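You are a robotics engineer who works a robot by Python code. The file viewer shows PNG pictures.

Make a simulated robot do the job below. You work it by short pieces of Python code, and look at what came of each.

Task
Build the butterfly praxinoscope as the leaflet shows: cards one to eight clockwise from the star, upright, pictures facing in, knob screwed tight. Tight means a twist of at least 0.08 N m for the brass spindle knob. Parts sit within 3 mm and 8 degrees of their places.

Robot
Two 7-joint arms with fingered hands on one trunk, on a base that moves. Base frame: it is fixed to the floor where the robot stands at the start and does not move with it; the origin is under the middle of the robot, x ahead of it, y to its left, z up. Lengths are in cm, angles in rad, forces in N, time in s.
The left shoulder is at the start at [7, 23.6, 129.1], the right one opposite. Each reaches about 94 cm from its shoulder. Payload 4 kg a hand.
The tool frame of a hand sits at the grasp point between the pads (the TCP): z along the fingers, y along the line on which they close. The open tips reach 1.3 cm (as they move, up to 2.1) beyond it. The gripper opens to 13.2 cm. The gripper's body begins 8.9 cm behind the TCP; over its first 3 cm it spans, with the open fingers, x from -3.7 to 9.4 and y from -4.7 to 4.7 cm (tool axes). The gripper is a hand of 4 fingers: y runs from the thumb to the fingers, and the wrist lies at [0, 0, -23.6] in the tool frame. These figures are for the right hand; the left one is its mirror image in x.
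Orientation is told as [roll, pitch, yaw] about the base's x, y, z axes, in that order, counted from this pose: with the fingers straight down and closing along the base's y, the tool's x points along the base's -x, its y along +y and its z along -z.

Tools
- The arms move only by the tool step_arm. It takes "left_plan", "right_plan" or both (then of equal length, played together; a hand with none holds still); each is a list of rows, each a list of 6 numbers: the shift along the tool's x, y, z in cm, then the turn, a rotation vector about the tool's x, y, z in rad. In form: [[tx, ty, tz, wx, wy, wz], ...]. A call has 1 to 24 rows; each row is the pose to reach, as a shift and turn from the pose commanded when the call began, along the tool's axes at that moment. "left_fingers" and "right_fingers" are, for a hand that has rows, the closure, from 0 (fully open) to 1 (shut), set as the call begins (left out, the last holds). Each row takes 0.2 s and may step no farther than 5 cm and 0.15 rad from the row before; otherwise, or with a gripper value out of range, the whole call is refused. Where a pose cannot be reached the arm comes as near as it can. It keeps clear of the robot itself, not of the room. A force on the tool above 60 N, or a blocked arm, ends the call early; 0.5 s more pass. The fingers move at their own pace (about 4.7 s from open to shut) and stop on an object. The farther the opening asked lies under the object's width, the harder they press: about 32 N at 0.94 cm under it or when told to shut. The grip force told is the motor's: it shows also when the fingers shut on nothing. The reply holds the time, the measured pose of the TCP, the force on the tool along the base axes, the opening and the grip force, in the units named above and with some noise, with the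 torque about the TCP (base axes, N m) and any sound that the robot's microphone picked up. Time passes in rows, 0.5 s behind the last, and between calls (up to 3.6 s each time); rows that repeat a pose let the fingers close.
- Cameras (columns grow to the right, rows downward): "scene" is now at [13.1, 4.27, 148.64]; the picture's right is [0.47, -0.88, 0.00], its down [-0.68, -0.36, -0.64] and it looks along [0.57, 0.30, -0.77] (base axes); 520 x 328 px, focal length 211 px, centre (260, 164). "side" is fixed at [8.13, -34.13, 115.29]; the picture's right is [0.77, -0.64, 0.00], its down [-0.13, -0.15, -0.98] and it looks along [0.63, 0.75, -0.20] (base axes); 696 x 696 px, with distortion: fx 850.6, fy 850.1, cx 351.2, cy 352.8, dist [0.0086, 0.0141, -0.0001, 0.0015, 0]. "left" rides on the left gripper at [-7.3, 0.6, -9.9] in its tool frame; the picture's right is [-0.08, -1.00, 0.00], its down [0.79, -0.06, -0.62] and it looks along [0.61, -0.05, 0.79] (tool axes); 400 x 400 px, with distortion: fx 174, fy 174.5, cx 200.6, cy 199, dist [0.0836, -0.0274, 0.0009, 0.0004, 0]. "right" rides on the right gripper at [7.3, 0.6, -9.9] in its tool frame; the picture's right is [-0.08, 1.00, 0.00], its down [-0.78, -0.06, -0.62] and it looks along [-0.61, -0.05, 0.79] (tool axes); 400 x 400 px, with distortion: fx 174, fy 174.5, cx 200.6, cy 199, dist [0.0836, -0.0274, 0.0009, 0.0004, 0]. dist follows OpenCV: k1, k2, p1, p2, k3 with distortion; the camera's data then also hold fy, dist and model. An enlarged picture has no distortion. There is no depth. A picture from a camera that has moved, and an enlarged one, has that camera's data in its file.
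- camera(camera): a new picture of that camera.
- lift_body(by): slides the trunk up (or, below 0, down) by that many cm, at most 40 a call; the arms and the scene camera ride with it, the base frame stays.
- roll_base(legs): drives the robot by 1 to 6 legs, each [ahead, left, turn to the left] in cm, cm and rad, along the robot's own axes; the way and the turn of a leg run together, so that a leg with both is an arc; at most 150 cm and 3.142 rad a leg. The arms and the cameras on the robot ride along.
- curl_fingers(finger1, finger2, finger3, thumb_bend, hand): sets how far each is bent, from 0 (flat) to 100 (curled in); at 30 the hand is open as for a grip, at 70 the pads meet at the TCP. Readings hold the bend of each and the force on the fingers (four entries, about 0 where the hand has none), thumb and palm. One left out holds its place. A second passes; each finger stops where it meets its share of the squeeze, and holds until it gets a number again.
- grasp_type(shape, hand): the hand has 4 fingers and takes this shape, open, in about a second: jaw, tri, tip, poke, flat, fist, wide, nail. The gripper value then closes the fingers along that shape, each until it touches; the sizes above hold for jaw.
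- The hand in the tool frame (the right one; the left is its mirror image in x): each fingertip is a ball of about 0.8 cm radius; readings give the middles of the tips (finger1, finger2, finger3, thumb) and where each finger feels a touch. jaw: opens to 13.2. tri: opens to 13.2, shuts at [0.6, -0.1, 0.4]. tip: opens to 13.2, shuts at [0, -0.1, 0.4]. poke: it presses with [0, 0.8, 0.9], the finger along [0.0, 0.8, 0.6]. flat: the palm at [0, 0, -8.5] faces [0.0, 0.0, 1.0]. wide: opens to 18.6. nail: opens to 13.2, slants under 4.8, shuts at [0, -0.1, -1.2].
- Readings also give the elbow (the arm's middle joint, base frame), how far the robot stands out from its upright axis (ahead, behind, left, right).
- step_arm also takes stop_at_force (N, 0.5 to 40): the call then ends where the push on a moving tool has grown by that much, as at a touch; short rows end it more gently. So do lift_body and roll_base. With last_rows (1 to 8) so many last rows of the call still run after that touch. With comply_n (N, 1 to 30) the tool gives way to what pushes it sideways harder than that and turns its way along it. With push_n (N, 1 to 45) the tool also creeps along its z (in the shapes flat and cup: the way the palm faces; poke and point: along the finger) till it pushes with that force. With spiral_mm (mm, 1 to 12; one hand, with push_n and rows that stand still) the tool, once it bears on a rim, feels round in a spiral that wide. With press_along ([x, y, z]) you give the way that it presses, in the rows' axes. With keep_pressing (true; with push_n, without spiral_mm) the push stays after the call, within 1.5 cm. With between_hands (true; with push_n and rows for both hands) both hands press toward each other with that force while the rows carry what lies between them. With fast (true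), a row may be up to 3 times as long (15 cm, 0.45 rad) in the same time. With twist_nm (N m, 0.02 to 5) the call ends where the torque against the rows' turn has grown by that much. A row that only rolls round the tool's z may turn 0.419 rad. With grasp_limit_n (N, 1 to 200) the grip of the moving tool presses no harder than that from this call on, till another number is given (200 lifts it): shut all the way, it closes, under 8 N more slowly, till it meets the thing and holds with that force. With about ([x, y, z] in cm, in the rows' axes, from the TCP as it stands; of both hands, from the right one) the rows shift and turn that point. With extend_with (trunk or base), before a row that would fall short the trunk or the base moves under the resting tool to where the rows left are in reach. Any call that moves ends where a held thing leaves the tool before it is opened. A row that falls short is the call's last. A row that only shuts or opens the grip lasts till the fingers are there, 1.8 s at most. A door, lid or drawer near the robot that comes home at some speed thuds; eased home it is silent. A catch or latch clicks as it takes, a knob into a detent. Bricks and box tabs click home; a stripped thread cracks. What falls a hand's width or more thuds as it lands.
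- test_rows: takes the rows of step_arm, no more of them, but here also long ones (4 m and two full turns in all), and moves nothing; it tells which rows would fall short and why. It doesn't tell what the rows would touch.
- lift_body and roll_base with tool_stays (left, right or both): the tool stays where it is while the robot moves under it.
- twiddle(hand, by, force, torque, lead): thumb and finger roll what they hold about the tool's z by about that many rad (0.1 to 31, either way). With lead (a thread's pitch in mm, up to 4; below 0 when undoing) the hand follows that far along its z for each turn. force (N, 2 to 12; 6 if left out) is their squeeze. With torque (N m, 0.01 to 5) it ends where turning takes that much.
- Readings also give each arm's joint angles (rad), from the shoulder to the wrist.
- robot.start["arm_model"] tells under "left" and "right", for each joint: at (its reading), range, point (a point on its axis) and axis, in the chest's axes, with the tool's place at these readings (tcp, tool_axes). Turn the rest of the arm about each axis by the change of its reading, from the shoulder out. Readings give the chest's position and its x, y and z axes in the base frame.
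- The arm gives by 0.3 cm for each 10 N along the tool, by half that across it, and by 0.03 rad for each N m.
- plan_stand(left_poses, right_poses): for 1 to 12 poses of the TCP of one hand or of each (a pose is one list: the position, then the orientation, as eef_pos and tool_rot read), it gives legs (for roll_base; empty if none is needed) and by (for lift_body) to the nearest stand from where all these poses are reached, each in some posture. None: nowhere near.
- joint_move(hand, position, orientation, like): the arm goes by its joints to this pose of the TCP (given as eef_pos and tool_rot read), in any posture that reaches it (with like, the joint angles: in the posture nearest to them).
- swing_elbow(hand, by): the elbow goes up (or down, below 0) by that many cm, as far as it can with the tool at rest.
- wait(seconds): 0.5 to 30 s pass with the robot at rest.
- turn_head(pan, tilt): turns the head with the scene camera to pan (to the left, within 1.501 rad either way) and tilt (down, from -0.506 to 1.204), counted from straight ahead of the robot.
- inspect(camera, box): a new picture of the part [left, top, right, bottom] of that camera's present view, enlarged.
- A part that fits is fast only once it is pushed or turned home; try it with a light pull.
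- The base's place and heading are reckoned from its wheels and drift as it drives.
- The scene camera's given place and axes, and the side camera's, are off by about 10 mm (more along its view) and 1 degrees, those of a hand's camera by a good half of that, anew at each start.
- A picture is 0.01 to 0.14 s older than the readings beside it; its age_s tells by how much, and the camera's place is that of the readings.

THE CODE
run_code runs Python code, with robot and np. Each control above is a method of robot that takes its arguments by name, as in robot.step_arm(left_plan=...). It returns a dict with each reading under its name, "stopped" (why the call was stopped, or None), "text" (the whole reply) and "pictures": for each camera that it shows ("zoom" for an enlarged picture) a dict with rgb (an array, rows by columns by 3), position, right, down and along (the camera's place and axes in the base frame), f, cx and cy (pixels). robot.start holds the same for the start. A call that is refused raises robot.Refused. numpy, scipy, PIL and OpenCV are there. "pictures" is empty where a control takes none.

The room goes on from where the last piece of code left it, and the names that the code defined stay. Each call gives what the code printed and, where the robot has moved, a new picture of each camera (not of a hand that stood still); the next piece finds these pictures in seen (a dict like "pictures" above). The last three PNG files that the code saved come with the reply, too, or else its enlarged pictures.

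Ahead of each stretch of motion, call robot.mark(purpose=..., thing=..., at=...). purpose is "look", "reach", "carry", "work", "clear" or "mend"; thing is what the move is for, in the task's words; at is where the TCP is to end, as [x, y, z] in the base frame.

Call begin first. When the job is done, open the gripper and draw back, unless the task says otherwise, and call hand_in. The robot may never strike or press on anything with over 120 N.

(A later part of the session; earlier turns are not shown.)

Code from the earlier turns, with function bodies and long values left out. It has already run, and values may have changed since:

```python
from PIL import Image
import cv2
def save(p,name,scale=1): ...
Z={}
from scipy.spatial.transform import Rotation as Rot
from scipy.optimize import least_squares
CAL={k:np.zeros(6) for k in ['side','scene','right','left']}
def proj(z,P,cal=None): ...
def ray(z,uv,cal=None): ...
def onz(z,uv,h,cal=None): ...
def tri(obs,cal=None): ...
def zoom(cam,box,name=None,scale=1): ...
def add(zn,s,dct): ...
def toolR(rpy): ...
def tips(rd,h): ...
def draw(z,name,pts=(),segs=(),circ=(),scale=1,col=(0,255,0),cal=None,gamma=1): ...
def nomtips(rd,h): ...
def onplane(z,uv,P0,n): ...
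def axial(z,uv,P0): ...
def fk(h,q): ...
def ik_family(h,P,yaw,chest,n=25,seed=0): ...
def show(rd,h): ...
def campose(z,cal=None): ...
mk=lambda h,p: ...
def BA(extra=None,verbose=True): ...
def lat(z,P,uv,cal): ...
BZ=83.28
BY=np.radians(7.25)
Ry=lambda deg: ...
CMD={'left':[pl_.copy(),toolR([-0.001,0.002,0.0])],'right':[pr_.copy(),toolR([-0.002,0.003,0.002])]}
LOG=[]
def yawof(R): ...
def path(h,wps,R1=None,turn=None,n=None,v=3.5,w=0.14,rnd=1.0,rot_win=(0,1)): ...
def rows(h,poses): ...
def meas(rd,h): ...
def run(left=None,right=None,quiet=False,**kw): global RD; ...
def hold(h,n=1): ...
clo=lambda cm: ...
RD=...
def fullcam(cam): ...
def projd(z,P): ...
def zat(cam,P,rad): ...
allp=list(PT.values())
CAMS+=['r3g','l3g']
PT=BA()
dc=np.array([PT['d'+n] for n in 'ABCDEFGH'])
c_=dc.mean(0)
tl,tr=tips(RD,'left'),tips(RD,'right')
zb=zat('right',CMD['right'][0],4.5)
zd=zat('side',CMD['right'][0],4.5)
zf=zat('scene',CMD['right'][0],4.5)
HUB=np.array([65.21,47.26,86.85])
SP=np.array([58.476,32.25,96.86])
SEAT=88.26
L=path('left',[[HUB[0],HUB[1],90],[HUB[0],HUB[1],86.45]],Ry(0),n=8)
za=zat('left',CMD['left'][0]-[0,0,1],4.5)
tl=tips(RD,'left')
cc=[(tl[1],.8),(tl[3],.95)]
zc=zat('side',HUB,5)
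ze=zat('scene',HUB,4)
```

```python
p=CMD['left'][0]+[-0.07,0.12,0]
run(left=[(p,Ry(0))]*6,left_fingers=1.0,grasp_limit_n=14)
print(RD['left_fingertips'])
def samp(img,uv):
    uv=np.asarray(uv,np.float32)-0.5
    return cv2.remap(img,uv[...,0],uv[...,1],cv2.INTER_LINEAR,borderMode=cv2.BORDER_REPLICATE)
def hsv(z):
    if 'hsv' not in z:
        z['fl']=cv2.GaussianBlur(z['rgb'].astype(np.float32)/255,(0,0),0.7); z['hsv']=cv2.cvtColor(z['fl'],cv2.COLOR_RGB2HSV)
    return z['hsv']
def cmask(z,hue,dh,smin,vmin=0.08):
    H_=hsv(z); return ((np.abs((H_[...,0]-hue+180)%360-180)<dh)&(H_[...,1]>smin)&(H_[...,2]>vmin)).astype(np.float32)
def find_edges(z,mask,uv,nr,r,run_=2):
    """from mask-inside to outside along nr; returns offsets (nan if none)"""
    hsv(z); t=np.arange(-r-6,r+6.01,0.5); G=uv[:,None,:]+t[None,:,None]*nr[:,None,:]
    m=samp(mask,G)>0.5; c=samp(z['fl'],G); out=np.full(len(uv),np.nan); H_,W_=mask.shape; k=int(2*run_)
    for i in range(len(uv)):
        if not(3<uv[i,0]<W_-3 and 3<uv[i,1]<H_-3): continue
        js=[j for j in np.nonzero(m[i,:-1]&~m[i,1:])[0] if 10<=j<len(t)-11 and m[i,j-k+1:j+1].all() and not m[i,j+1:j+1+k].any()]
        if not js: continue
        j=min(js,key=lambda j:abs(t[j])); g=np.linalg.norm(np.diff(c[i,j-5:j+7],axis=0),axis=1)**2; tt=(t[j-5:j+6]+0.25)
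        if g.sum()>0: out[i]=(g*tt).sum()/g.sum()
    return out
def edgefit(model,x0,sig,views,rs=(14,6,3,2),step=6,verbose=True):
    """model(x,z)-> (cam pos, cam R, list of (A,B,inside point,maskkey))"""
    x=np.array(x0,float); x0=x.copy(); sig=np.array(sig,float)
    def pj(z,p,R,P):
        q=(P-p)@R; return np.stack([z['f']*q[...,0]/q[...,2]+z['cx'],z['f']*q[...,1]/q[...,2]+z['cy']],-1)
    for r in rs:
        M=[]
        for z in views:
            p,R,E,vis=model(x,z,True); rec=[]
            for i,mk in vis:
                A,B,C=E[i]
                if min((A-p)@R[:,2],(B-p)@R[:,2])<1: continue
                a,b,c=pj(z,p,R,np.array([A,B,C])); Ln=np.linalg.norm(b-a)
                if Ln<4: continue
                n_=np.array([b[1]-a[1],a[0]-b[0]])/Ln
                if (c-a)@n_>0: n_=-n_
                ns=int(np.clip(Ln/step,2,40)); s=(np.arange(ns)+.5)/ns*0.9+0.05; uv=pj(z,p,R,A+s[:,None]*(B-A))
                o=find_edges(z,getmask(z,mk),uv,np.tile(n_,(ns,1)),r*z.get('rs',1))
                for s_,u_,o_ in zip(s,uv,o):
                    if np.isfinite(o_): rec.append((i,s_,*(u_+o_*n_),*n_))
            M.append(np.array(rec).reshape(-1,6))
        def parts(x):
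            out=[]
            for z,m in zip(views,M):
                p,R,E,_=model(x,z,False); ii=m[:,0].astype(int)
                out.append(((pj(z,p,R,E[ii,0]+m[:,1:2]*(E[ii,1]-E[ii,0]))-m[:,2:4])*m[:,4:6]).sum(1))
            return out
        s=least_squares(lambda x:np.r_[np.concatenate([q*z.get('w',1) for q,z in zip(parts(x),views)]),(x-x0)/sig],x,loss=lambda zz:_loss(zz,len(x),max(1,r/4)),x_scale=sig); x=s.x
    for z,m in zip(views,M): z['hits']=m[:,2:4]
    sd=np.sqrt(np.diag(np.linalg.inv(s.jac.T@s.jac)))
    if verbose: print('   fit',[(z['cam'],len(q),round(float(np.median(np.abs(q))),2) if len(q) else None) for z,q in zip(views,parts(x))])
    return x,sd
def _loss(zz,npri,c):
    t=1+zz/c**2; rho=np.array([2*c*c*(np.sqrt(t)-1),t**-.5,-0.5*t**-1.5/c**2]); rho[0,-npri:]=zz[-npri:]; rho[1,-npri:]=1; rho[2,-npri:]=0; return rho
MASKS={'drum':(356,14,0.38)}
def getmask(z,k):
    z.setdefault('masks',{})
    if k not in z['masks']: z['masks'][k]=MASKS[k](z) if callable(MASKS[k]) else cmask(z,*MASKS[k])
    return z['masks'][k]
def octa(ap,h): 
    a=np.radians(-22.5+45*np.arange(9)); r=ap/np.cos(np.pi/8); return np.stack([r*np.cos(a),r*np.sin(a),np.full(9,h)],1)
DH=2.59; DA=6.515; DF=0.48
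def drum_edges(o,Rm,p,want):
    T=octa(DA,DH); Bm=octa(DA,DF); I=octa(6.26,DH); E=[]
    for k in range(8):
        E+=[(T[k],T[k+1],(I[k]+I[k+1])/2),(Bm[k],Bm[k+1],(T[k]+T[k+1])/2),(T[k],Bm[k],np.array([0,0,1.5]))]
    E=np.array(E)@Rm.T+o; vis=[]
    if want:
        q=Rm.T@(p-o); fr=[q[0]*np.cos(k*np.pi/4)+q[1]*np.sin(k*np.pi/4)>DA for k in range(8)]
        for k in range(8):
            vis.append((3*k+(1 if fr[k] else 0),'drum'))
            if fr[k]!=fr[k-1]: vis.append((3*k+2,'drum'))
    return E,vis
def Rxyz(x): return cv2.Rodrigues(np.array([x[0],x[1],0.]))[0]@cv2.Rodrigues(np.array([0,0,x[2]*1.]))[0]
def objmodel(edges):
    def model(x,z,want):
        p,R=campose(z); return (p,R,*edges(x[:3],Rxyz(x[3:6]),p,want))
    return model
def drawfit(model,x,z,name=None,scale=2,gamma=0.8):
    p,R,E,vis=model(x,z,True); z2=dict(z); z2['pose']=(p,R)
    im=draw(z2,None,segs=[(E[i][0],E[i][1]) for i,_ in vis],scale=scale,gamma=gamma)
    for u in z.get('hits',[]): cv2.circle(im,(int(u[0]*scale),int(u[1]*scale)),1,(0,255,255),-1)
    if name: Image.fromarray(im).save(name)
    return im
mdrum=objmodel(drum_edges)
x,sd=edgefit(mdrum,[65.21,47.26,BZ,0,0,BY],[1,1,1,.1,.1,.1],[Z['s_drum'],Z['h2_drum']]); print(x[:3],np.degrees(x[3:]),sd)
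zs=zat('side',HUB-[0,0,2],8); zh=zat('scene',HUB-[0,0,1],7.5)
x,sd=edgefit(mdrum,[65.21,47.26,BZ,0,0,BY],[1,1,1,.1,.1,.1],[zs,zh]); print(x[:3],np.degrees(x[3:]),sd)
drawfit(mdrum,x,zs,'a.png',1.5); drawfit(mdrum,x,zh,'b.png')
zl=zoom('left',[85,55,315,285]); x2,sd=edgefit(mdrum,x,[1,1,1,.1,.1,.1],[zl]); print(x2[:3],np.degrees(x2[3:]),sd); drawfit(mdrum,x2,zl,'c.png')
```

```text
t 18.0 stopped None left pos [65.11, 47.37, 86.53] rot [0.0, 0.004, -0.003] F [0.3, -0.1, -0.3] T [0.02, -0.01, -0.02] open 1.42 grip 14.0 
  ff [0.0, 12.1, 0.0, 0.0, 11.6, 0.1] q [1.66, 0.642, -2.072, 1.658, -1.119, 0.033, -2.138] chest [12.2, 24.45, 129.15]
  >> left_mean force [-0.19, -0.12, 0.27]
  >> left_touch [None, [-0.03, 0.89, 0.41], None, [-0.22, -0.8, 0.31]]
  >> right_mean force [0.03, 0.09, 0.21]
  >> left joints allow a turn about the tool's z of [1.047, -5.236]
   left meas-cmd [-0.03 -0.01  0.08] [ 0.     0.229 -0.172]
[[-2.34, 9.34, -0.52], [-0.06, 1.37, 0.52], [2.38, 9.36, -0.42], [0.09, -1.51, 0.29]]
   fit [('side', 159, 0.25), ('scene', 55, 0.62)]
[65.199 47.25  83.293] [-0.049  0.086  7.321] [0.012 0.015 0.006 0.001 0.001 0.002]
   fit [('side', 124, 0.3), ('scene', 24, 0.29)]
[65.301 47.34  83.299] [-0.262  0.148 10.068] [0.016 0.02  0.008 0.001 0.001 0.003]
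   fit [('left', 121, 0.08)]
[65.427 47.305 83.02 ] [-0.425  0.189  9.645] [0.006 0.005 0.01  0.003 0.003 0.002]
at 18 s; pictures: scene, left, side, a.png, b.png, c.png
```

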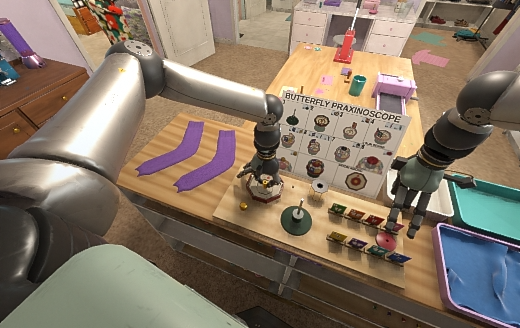

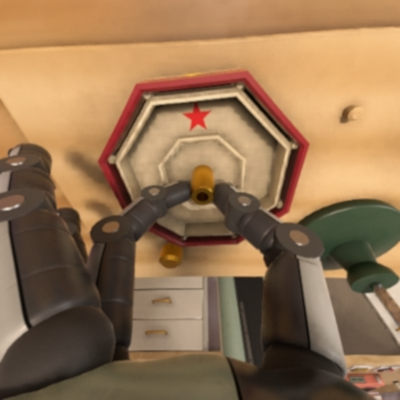

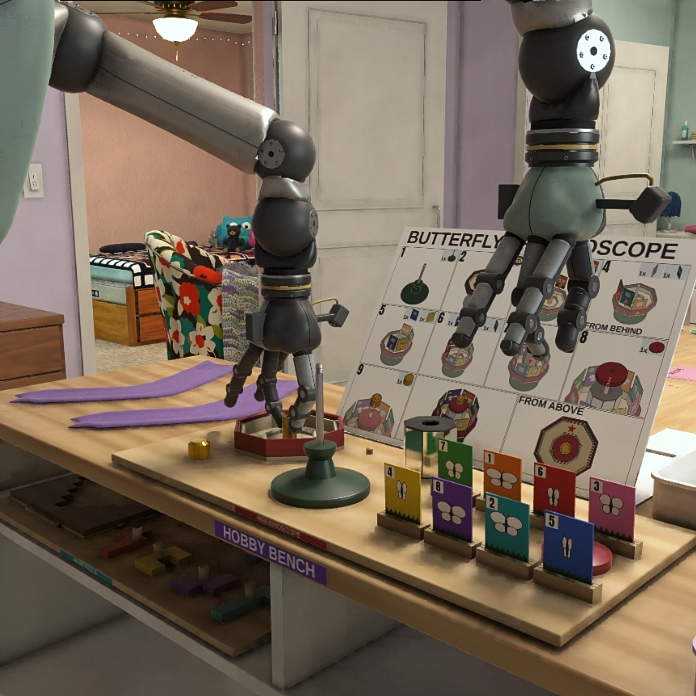

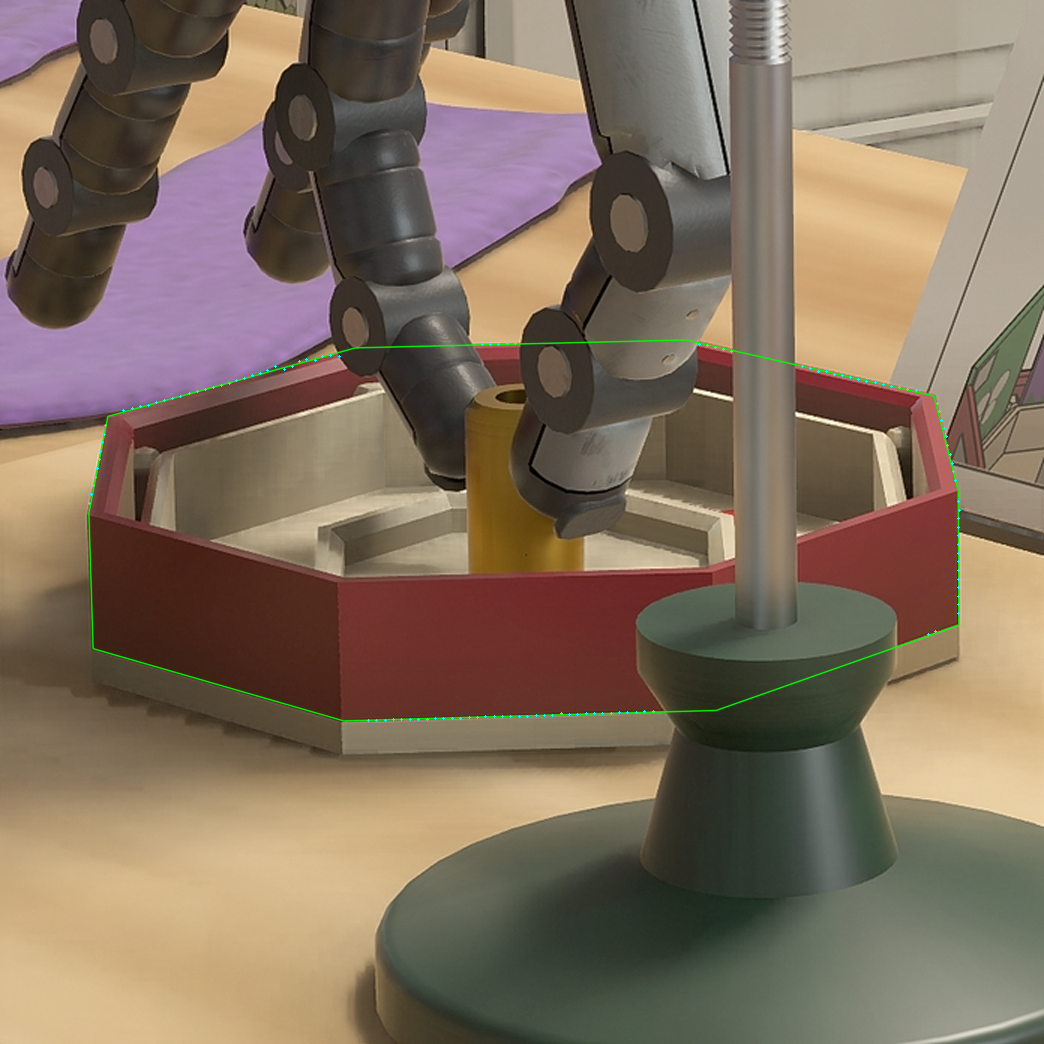

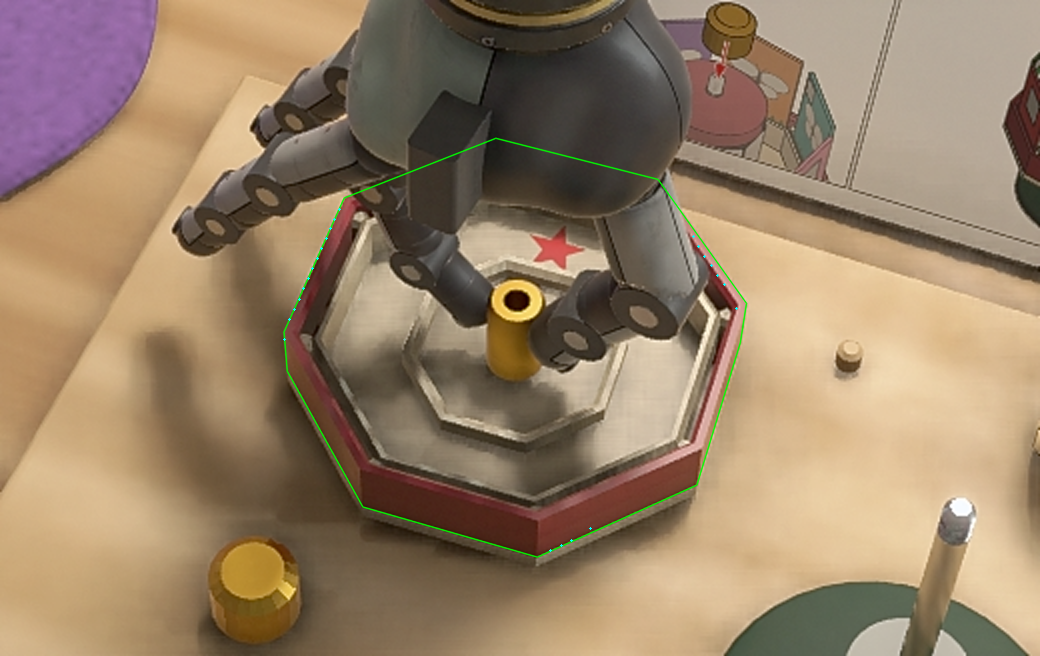

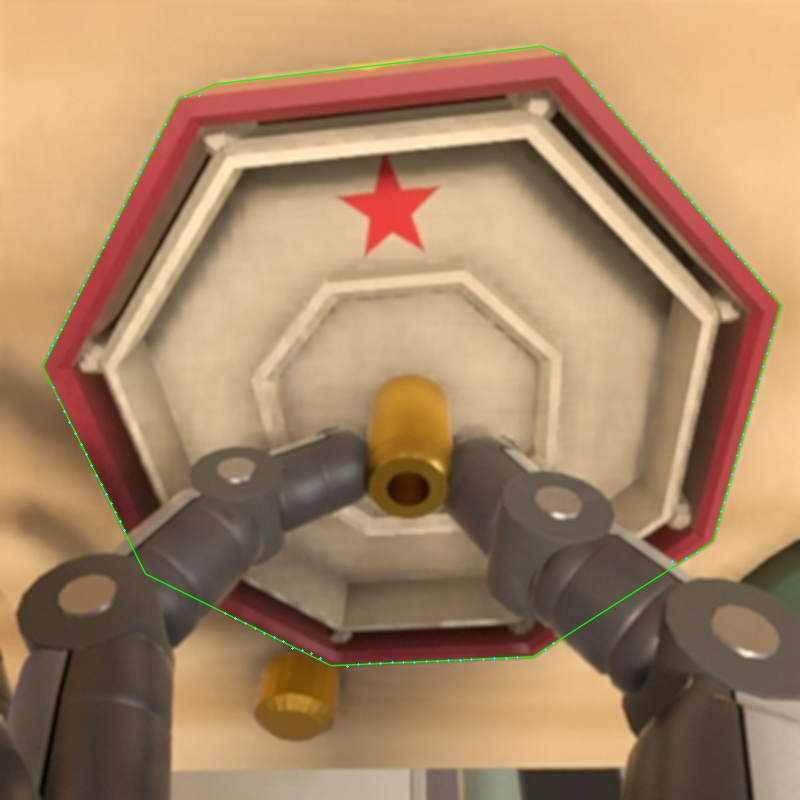

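```python
off=CMD['left'][0]-x[:3]; print(off)
tgt=np.array([SP[0],SP[1],SP[2]+0.9])+off
robot.mark(purpose='carry',thing='praxinoscope drum',at=[float(SP[0]),float(SP[1]),91.4])
p=CMD['left'][0]
L=path('left',[p+[0,0,9],[p[0]-1.5,p[1]-3.5,tgt[2]+1.2],tgt+[0,0,1.0],tgt],Ry(0),v=2.2,n=20,rnd=1.2)
print(robot.test_rows(left_plan=rows('left',L))['text'])
run(left=L); print(RD['left_fingertips'])
MASKS['drum']=(358,17,0.33)
g=CMD['left'][0]-off
zs=zat('side',g+[0,0,1],8); zh=zat('scene',g+[0,0,1.5],7.5); zl=zoom('left',[85,55,315,285])
x2,sd=edgefit(mdrum,[*g,0,0,np.radians(10)],[1,1,1,.1,.1,.1],[zl],rs=(25,14,6,3,2)); print(x2[:3],np.degrees(x2[3:]),sd); drawfit(mdrum,x2,zl,'c.png')
x,sd=edgefit(mdrum,x2,[1,1,1,.1,.1,.1],[zs,zh],rs=(25,14,6,3,2)); print(x[:3],np.degrees(x[3:]),sd)
drawfit(mdrum,x,zs,'a.png',1.5); drawfit(mdrum,x,zh,'b.png');
```

```text
[-0.161  0.04   3.151]
every row is in reach
left fingertips at the last pose, as now bent (base frame): [[60.6, 41.7, 101.4], [58.3, 33.7, 100.4], [56.0, 41.7, 101.4], [58.3, 30.8, 100.6]]
t 22.3 stopped None left pos [58.29, 32.28, 100.92] rot [0.0, 0.004, -0.003] F [-1.3, -0.5, -1.7] T [0.0, 0.01, 0.0] open 1.42 grip 13.3 
  ff [0.0, 11.9, 0.0, 0.0, 11.4, 0.1] q [1.979, 0.382, -1.972, 1.958, -1.204, 0.26, -1.593] chest [12.04, 24.31, 129.08]
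  >> left_touch [None, [0.02, 0.84, 0.35], None, [-0.08, -0.8, 0.33]]
  >> left joints allow a turn about the tool's z of [1.396, -4.538]
   left meas-cmd [-0.025 -0.01   0.009] [ 0.     0.229 -0.172]
[[-2.29, 7.9, 0.33], [-0.06, 1.37, 0.52], [2.31, 7.92, 0.34], [0.09, -1.51, 0.29]]
   fit [('left', 135, 0.25)]
[58.54  32.07  97.612] [-1.561  0.773 10.434] [0.006 0.005 0.01  0.003 0.003 0.002]
   fit [('side', 193, 0.26), ('scene', 32, 0.17)]
[58.4   32.195 97.839] [-1.165  0.24  10.534] [0.009 0.012 0.003 0.    0.    0.003]
at 22 s; pictures: scene, left, side, c.png, a.png, b.png
```

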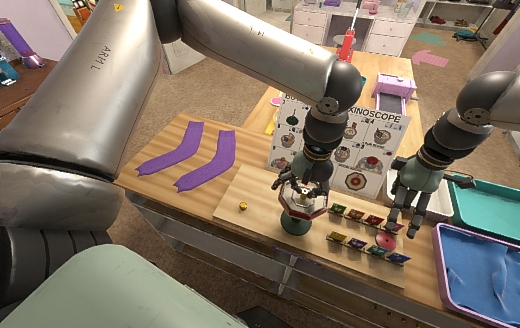

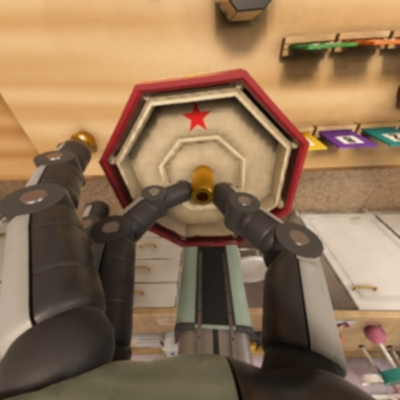

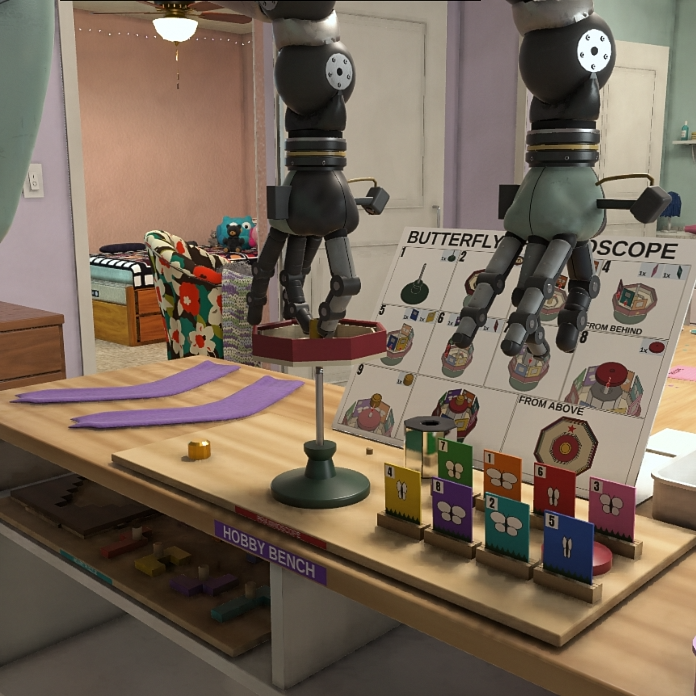

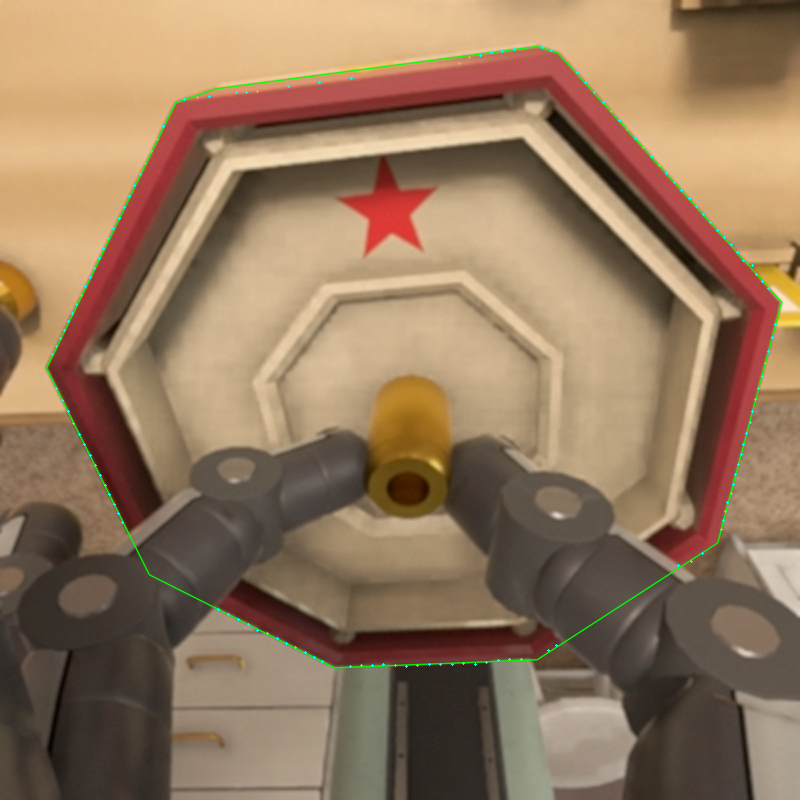

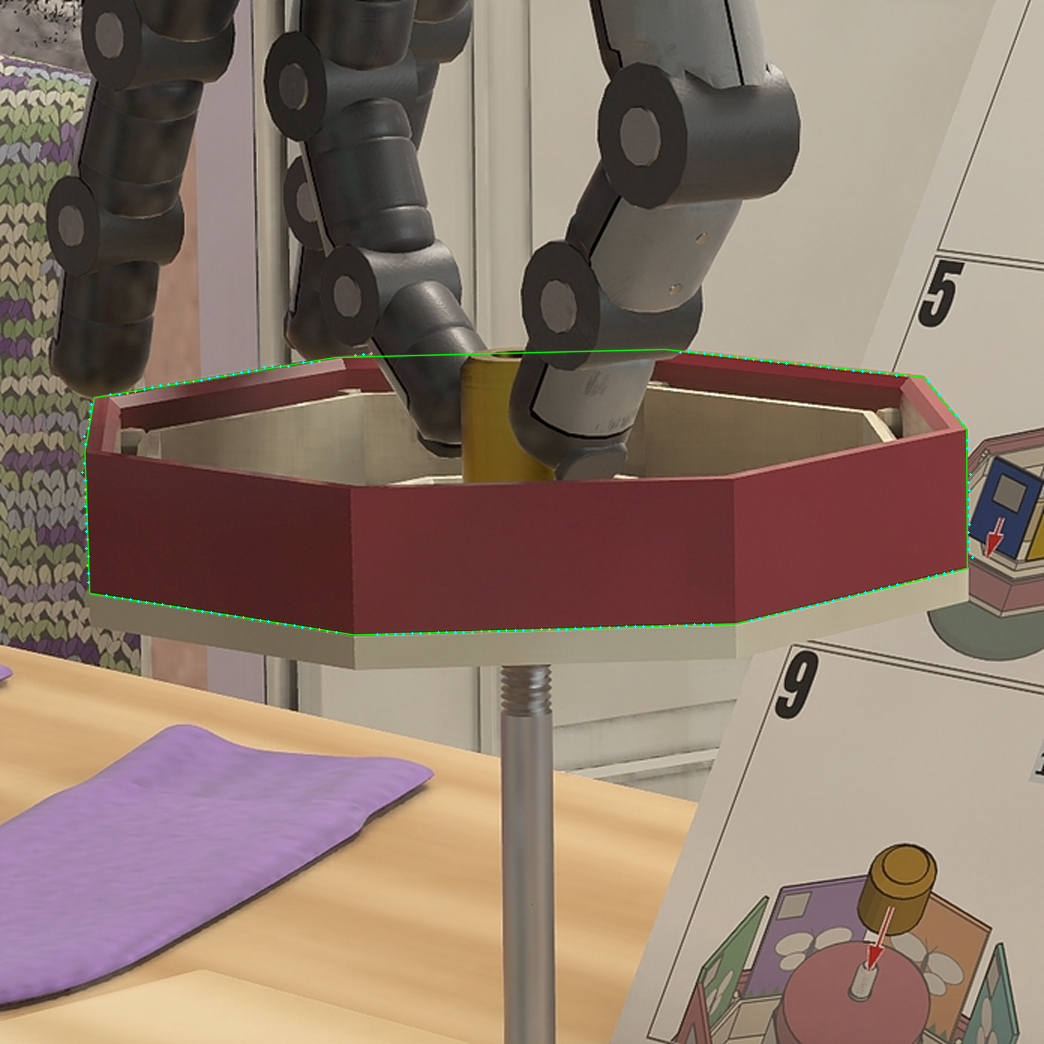

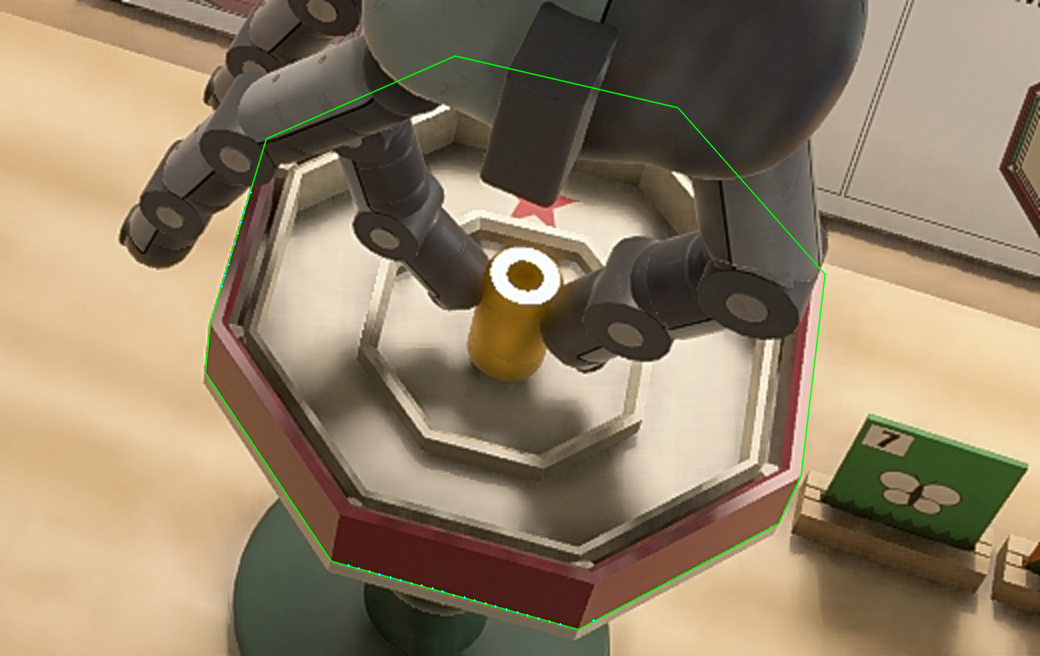

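```python
print([l[3]['left_bend'] for l in LOG[-3:]], proj(zh,PT['7L'])*2,proj(zh,PT['7R'])*2)
def goal(h,xo,Ro,xg,Rg):
    """tool pose that takes the held thing from (xo,Ro) to (xg,Rg)"""
    dR=Rg@Ro.T; return xg+dR@(CMD[h][0]-xo), dR@CMD[h][1]
pg,Rg=goal('left',x[:3],Rxyz(x[3:]),np.array([SP[0],SP[1],SEAT]),Rxyz([0,0,x[5]]))
hs=[9.3,9.0,8.75,8.5,8.25,8.0,7.6,7.1,6.5,5.8,5.0,4.2,3.4,2.6,1.9,1.3,0.8,0.45,0.2,0.05]
run(left=[(pg+[0,0,h_],Rg) for h_ in hs],stop_at_force=4)
g=np.array([SP[0],SP[1],CMD['left'][0][2]-3.1])
zs=zat('side',g+[0,0,1],8); zh=zat('scene',g+[0,0,1.5],7.5)
x,sd=edgefit(mdrum,[*g,0,0,x[5]],[1,1,1,.1,.1,.1],[zs,zh],rs=(25,14,6,3,2)); print(x[:3],np.degrees(x[3:]),sd)
drawfit(mdrum,x,zs,'a.png',1.5);
```

```text
[[1.0, 60.0, 1.0, 61.0], [11.0, 67.0, 11.0, 66.0], [26.0, 67.0, 26.0, 66.0]] [868.49  419.828] [1027.84   469.673]
t 27.4 stopped None left pos [58.44, 32.25, 91.39] rot [0.021, -0.001, -0.002] F [1.2, 1.7, 0.0] T [-0.02, -0.02, 0.02] open 1.42 grip 14.6 
  ff [0.0, 12.9, 0.0, 0.0, 11.3, 0.0] q [1.817, 0.314, -2.089, 1.887, -1.105, 0.084, -1.611] chest [12.16, 24.43, 129.09]
  >> left_touch [None, [-0.01, 0.86, 0.41], None, [-0.13, -0.79, 0.3]]
  >> left joints allow a turn about the tool's z of [1.571, -4.712]
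   left meas-cmd [ 0.062 -0.032  0.007] [ 0.039  0.182 -0.112]
   fit [('side', 198, 0.21), ('scene', 28, 0.4)]
[58.518 32.277 88.306] [-0.031 -0.115 11.184] [0.012 0.017 0.007 0.001 0.001 0.002]
at 27 s; pictures: scene, left, side, a.png
```

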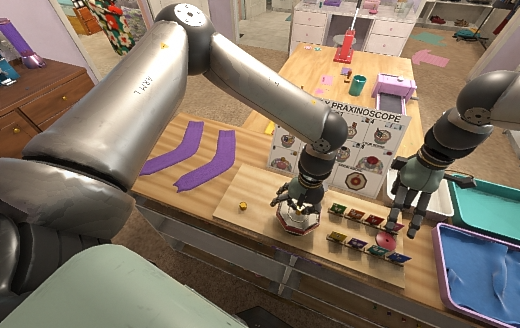

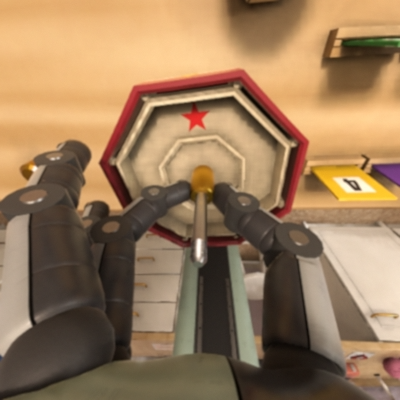

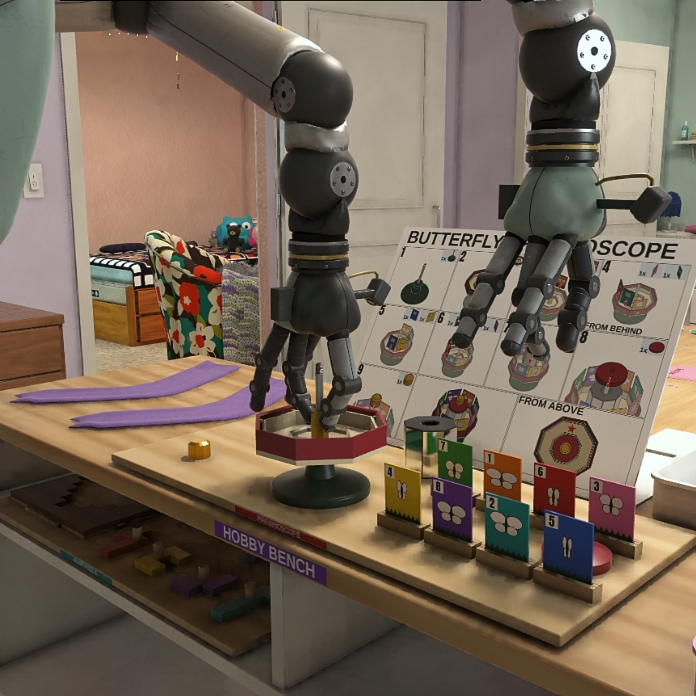

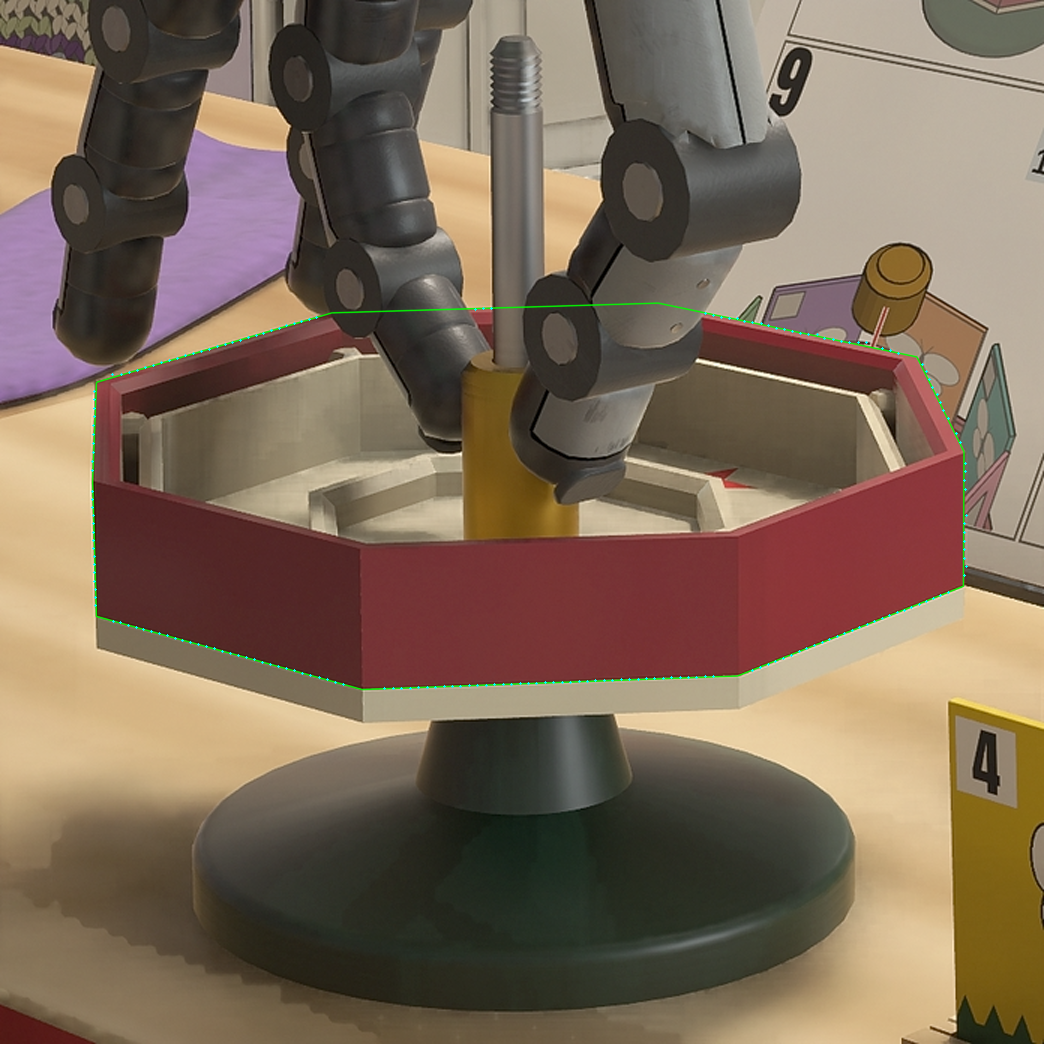

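```python
robot.mark(purpose='clear',thing='praxinoscope drum',at=[60,59,102])
p=CMD['left'][0].copy()
L=hold('left',5)+path('left',[p+[0,0,10.5],[59,42,103],[60,59,102]],Ry(0),n=16,rnd=1.2)
run(left=L,left_fingers=clo(4.0),quiet=True)
zs=zat('side',[*SP[:2],90],8); zh=zat('scene',[*SP[:2],90],7.5)
XD,sd=edgefit(mdrum,x,[1,1,1,.1,.1,.3],[zs,zh],rs=(25,14,6,3,2)); print('drum',XD[:3],np.degrees(XD[3:]))
nB=np.array([np.cos(BY),np.sin(BY),0]); tB=np.array([-nB[1],nB[0],0])
CARD={k:(PT[f'{k}L']+PT[f'{k}R'])/2+0.1*nB for k in range(1,9)}
PIN=np.array([0,-0.03,0.43]); GD=0.88
def Rt(yaw,tilt): return Ry(yaw)@Rot.from_euler('x',-np.radians(tilt)).as_matrix()
def pickpose(k,yaw,tilt):
    R=Rt(yaw,tilt); return CARD[k]-[0,0,GD]-R@PIN,R
pp,Rp=pickpose(1,97.25,9)
robot.mark(purpose='reach',thing='card 1',at=pp.tolist())
run(right=path('right',[pp+[0,0,5],pp+[0,0,2.4]],Rp,n=9,v=2.5),right_fingers=clo(1.8))
zr=zat('right',CARD[1]-[0,0,0.5],5); tr=tips(RD,'right'); cc=[(tr[1],.8),(tr[3],.92)]
draw(zr,'a.png',pts=list(PT.values()),circ=cc,scale=2.5); drawfit(mdrum,XD,zh,'b.png'); print(RD['right_fingertips'],RD['right_bend'])
zc=zat('side',CARD[1],4); draw(zc,'c.png',circ=cc);
```

```text
left meas-cmd [ 0.11  0.04 -0.11] [ 0.     0.115 -0.115]
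   fit [('side', 228, 0.17), ('scene', 48, 0.7)]
drum [58.323 32.007 88.345] [-0.155  0.044 10.717]
t 35.5 stopped None right pos [68.02, 16.07, 91.28] rot [0.156, 0.0, 1.696] F [0.2, 0.0, -0.7] T [0.06, -0.01, 0.0] open 1.8 grip 0.0 
  ff [0.0, 0.1, 0.0, 0.0, 0.0, 0.0] q [1.803, 0.143, -2.227, 1.335, -1.087, 0.497, -0.51] chest [12.24, 24.59, 129.13]
  >> right joints allow a turn about the tool's z of [3.665, -2.618]
   right meas-cmd [ 0.185  0.129 -0.088] [ 0.008 -0.061 -0.076]
[[2.27, 10.41, -1.31], [-0.04, 1.64, 0.47], [-2.3, 10.31, -1.29], [0.02, -1.8, 0.37]] [1.0, 65.0, 1.0, 65.0]
at 35 s; pictures: scene, right, left, side, a.png, b.png, c.png
```

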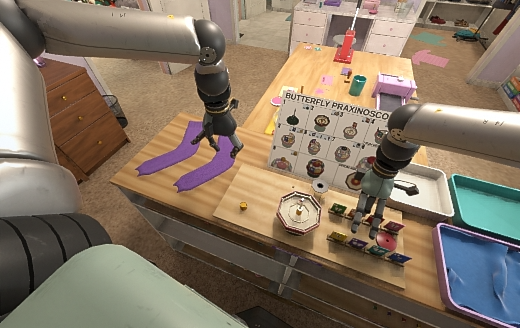

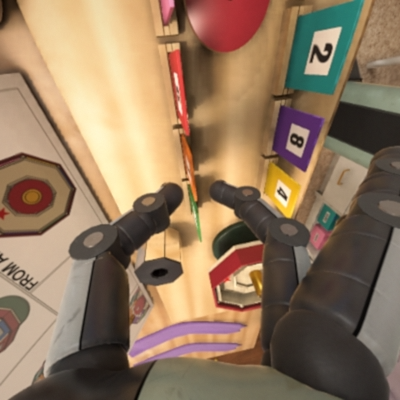

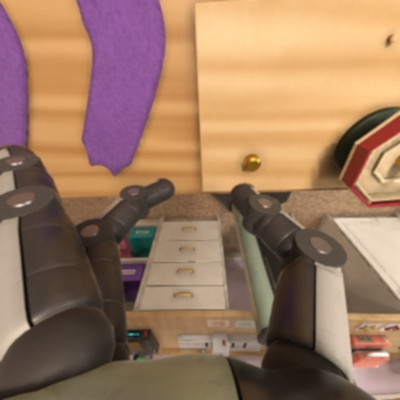

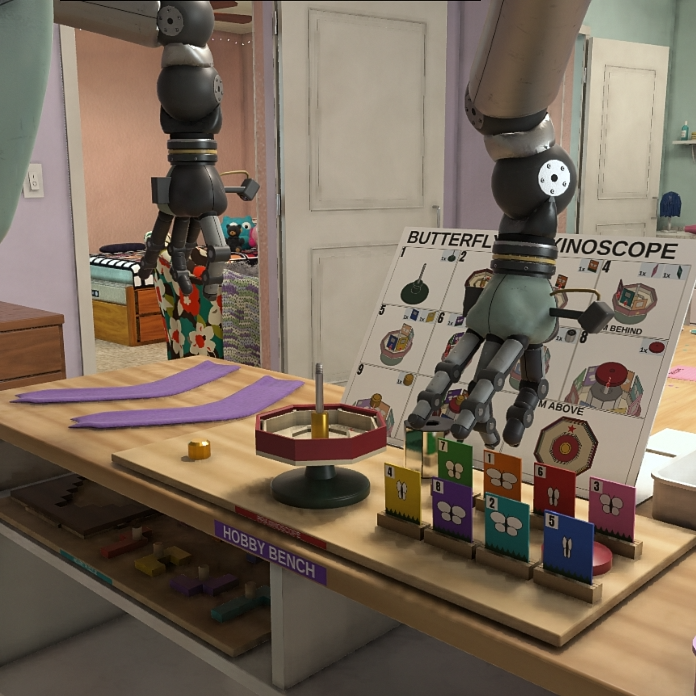

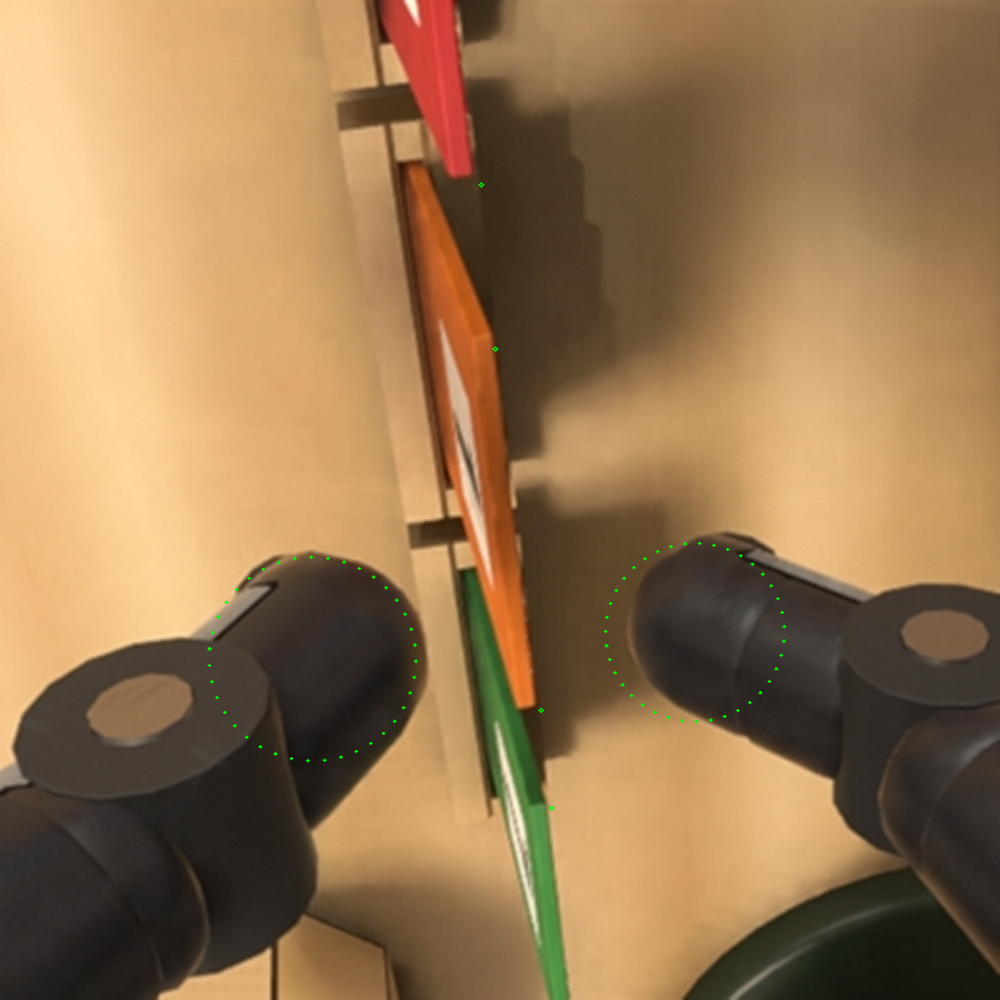

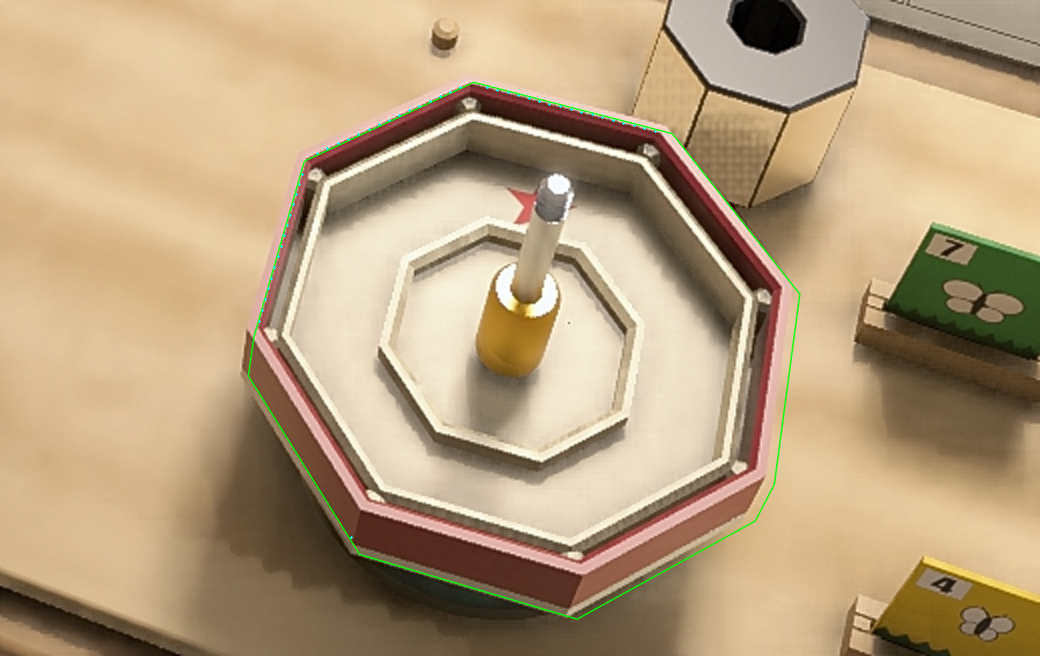

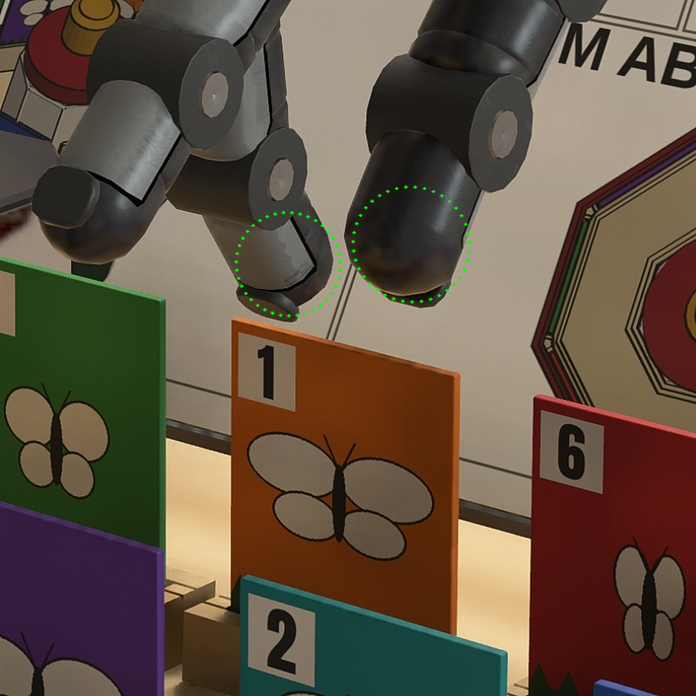

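```python
MASKS['drum']=(0,22,0.14)
for z in (zs,zh): z.pop('masks',None)
XD,sd=edgefit(mdrum,x,[1,1,1,.1,.1,.3],[zs,zh],rs=(14,6,3,2)); print('drum',XD[:3],np.degrees(XD[3:])); drawfit(mdrum,XD,zh,'b.png')
run(right=path('right',[pp],Rp,n=4,v=1.0),quiet=True)
run(right=hold('right',1),right_fingers=1.0,grasp_limit_n=8)
print(RD['right_fingertips'],RD['right_bend'])
zr=zat('right',CARD[1]-[0,0,1.5],5); draw(zr,'a.png',pts=list(PT.values()),scale=2.5)
zc=zat('side',CARD[1]-[3,0,0],7); draw(zc,'c.png',pts=[PT['1L'],PT['1R']],scale=1.5);
```

```text
fit [('side', 222, 0.15), ('scene', 134, 0.3)]
drum [58.504 32.25  88.256] [-0.04  -0.039 10.641]
   right meas-cmd [ 0.075  0.179 -0.068] [ 0.029  0.23  -0.134]
t 37.8 stopped None right pos [67.89, 16.0, 89.05] rot [0.159, -0.001, 1.695] F [-0.8, 0.3, 0.1] T [-0.04, -0.02, -0.01] open 0.02 grip 7.8 
  ff [0.1, 5.4, 0.0, 0.1, 5.5, 0.0] q [1.756, 0.131, -2.241, 1.302, -1.063, 0.475, -0.517] chest [12.24, 24.6, 129.13]
  >> left_mean force [-0.03, -0.22, -0.12]
  >> right_mean force [0.12, 0.08, 0.44]
  >> right_touch [None, [-0.06, 0.12, 0.34], None, [0.01, -0.12, 0.51]]
  >> right joints allow a turn about the tool's z of [3.665, -2.618]
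   right meas-cmd [0.055 0.059 0.082] [ 0.043  0.116 -0.134]
[[2.31, 9.98, -1.03], [-0.09, 0.68, 0.56], [-2.29, 9.96, -0.99], [-0.06, -0.78, 0.29]] [3.0, 71.0, 3.0, 70.0]
at 38 s; pictures: scene, right, side, b.png, a.png, c.png
```

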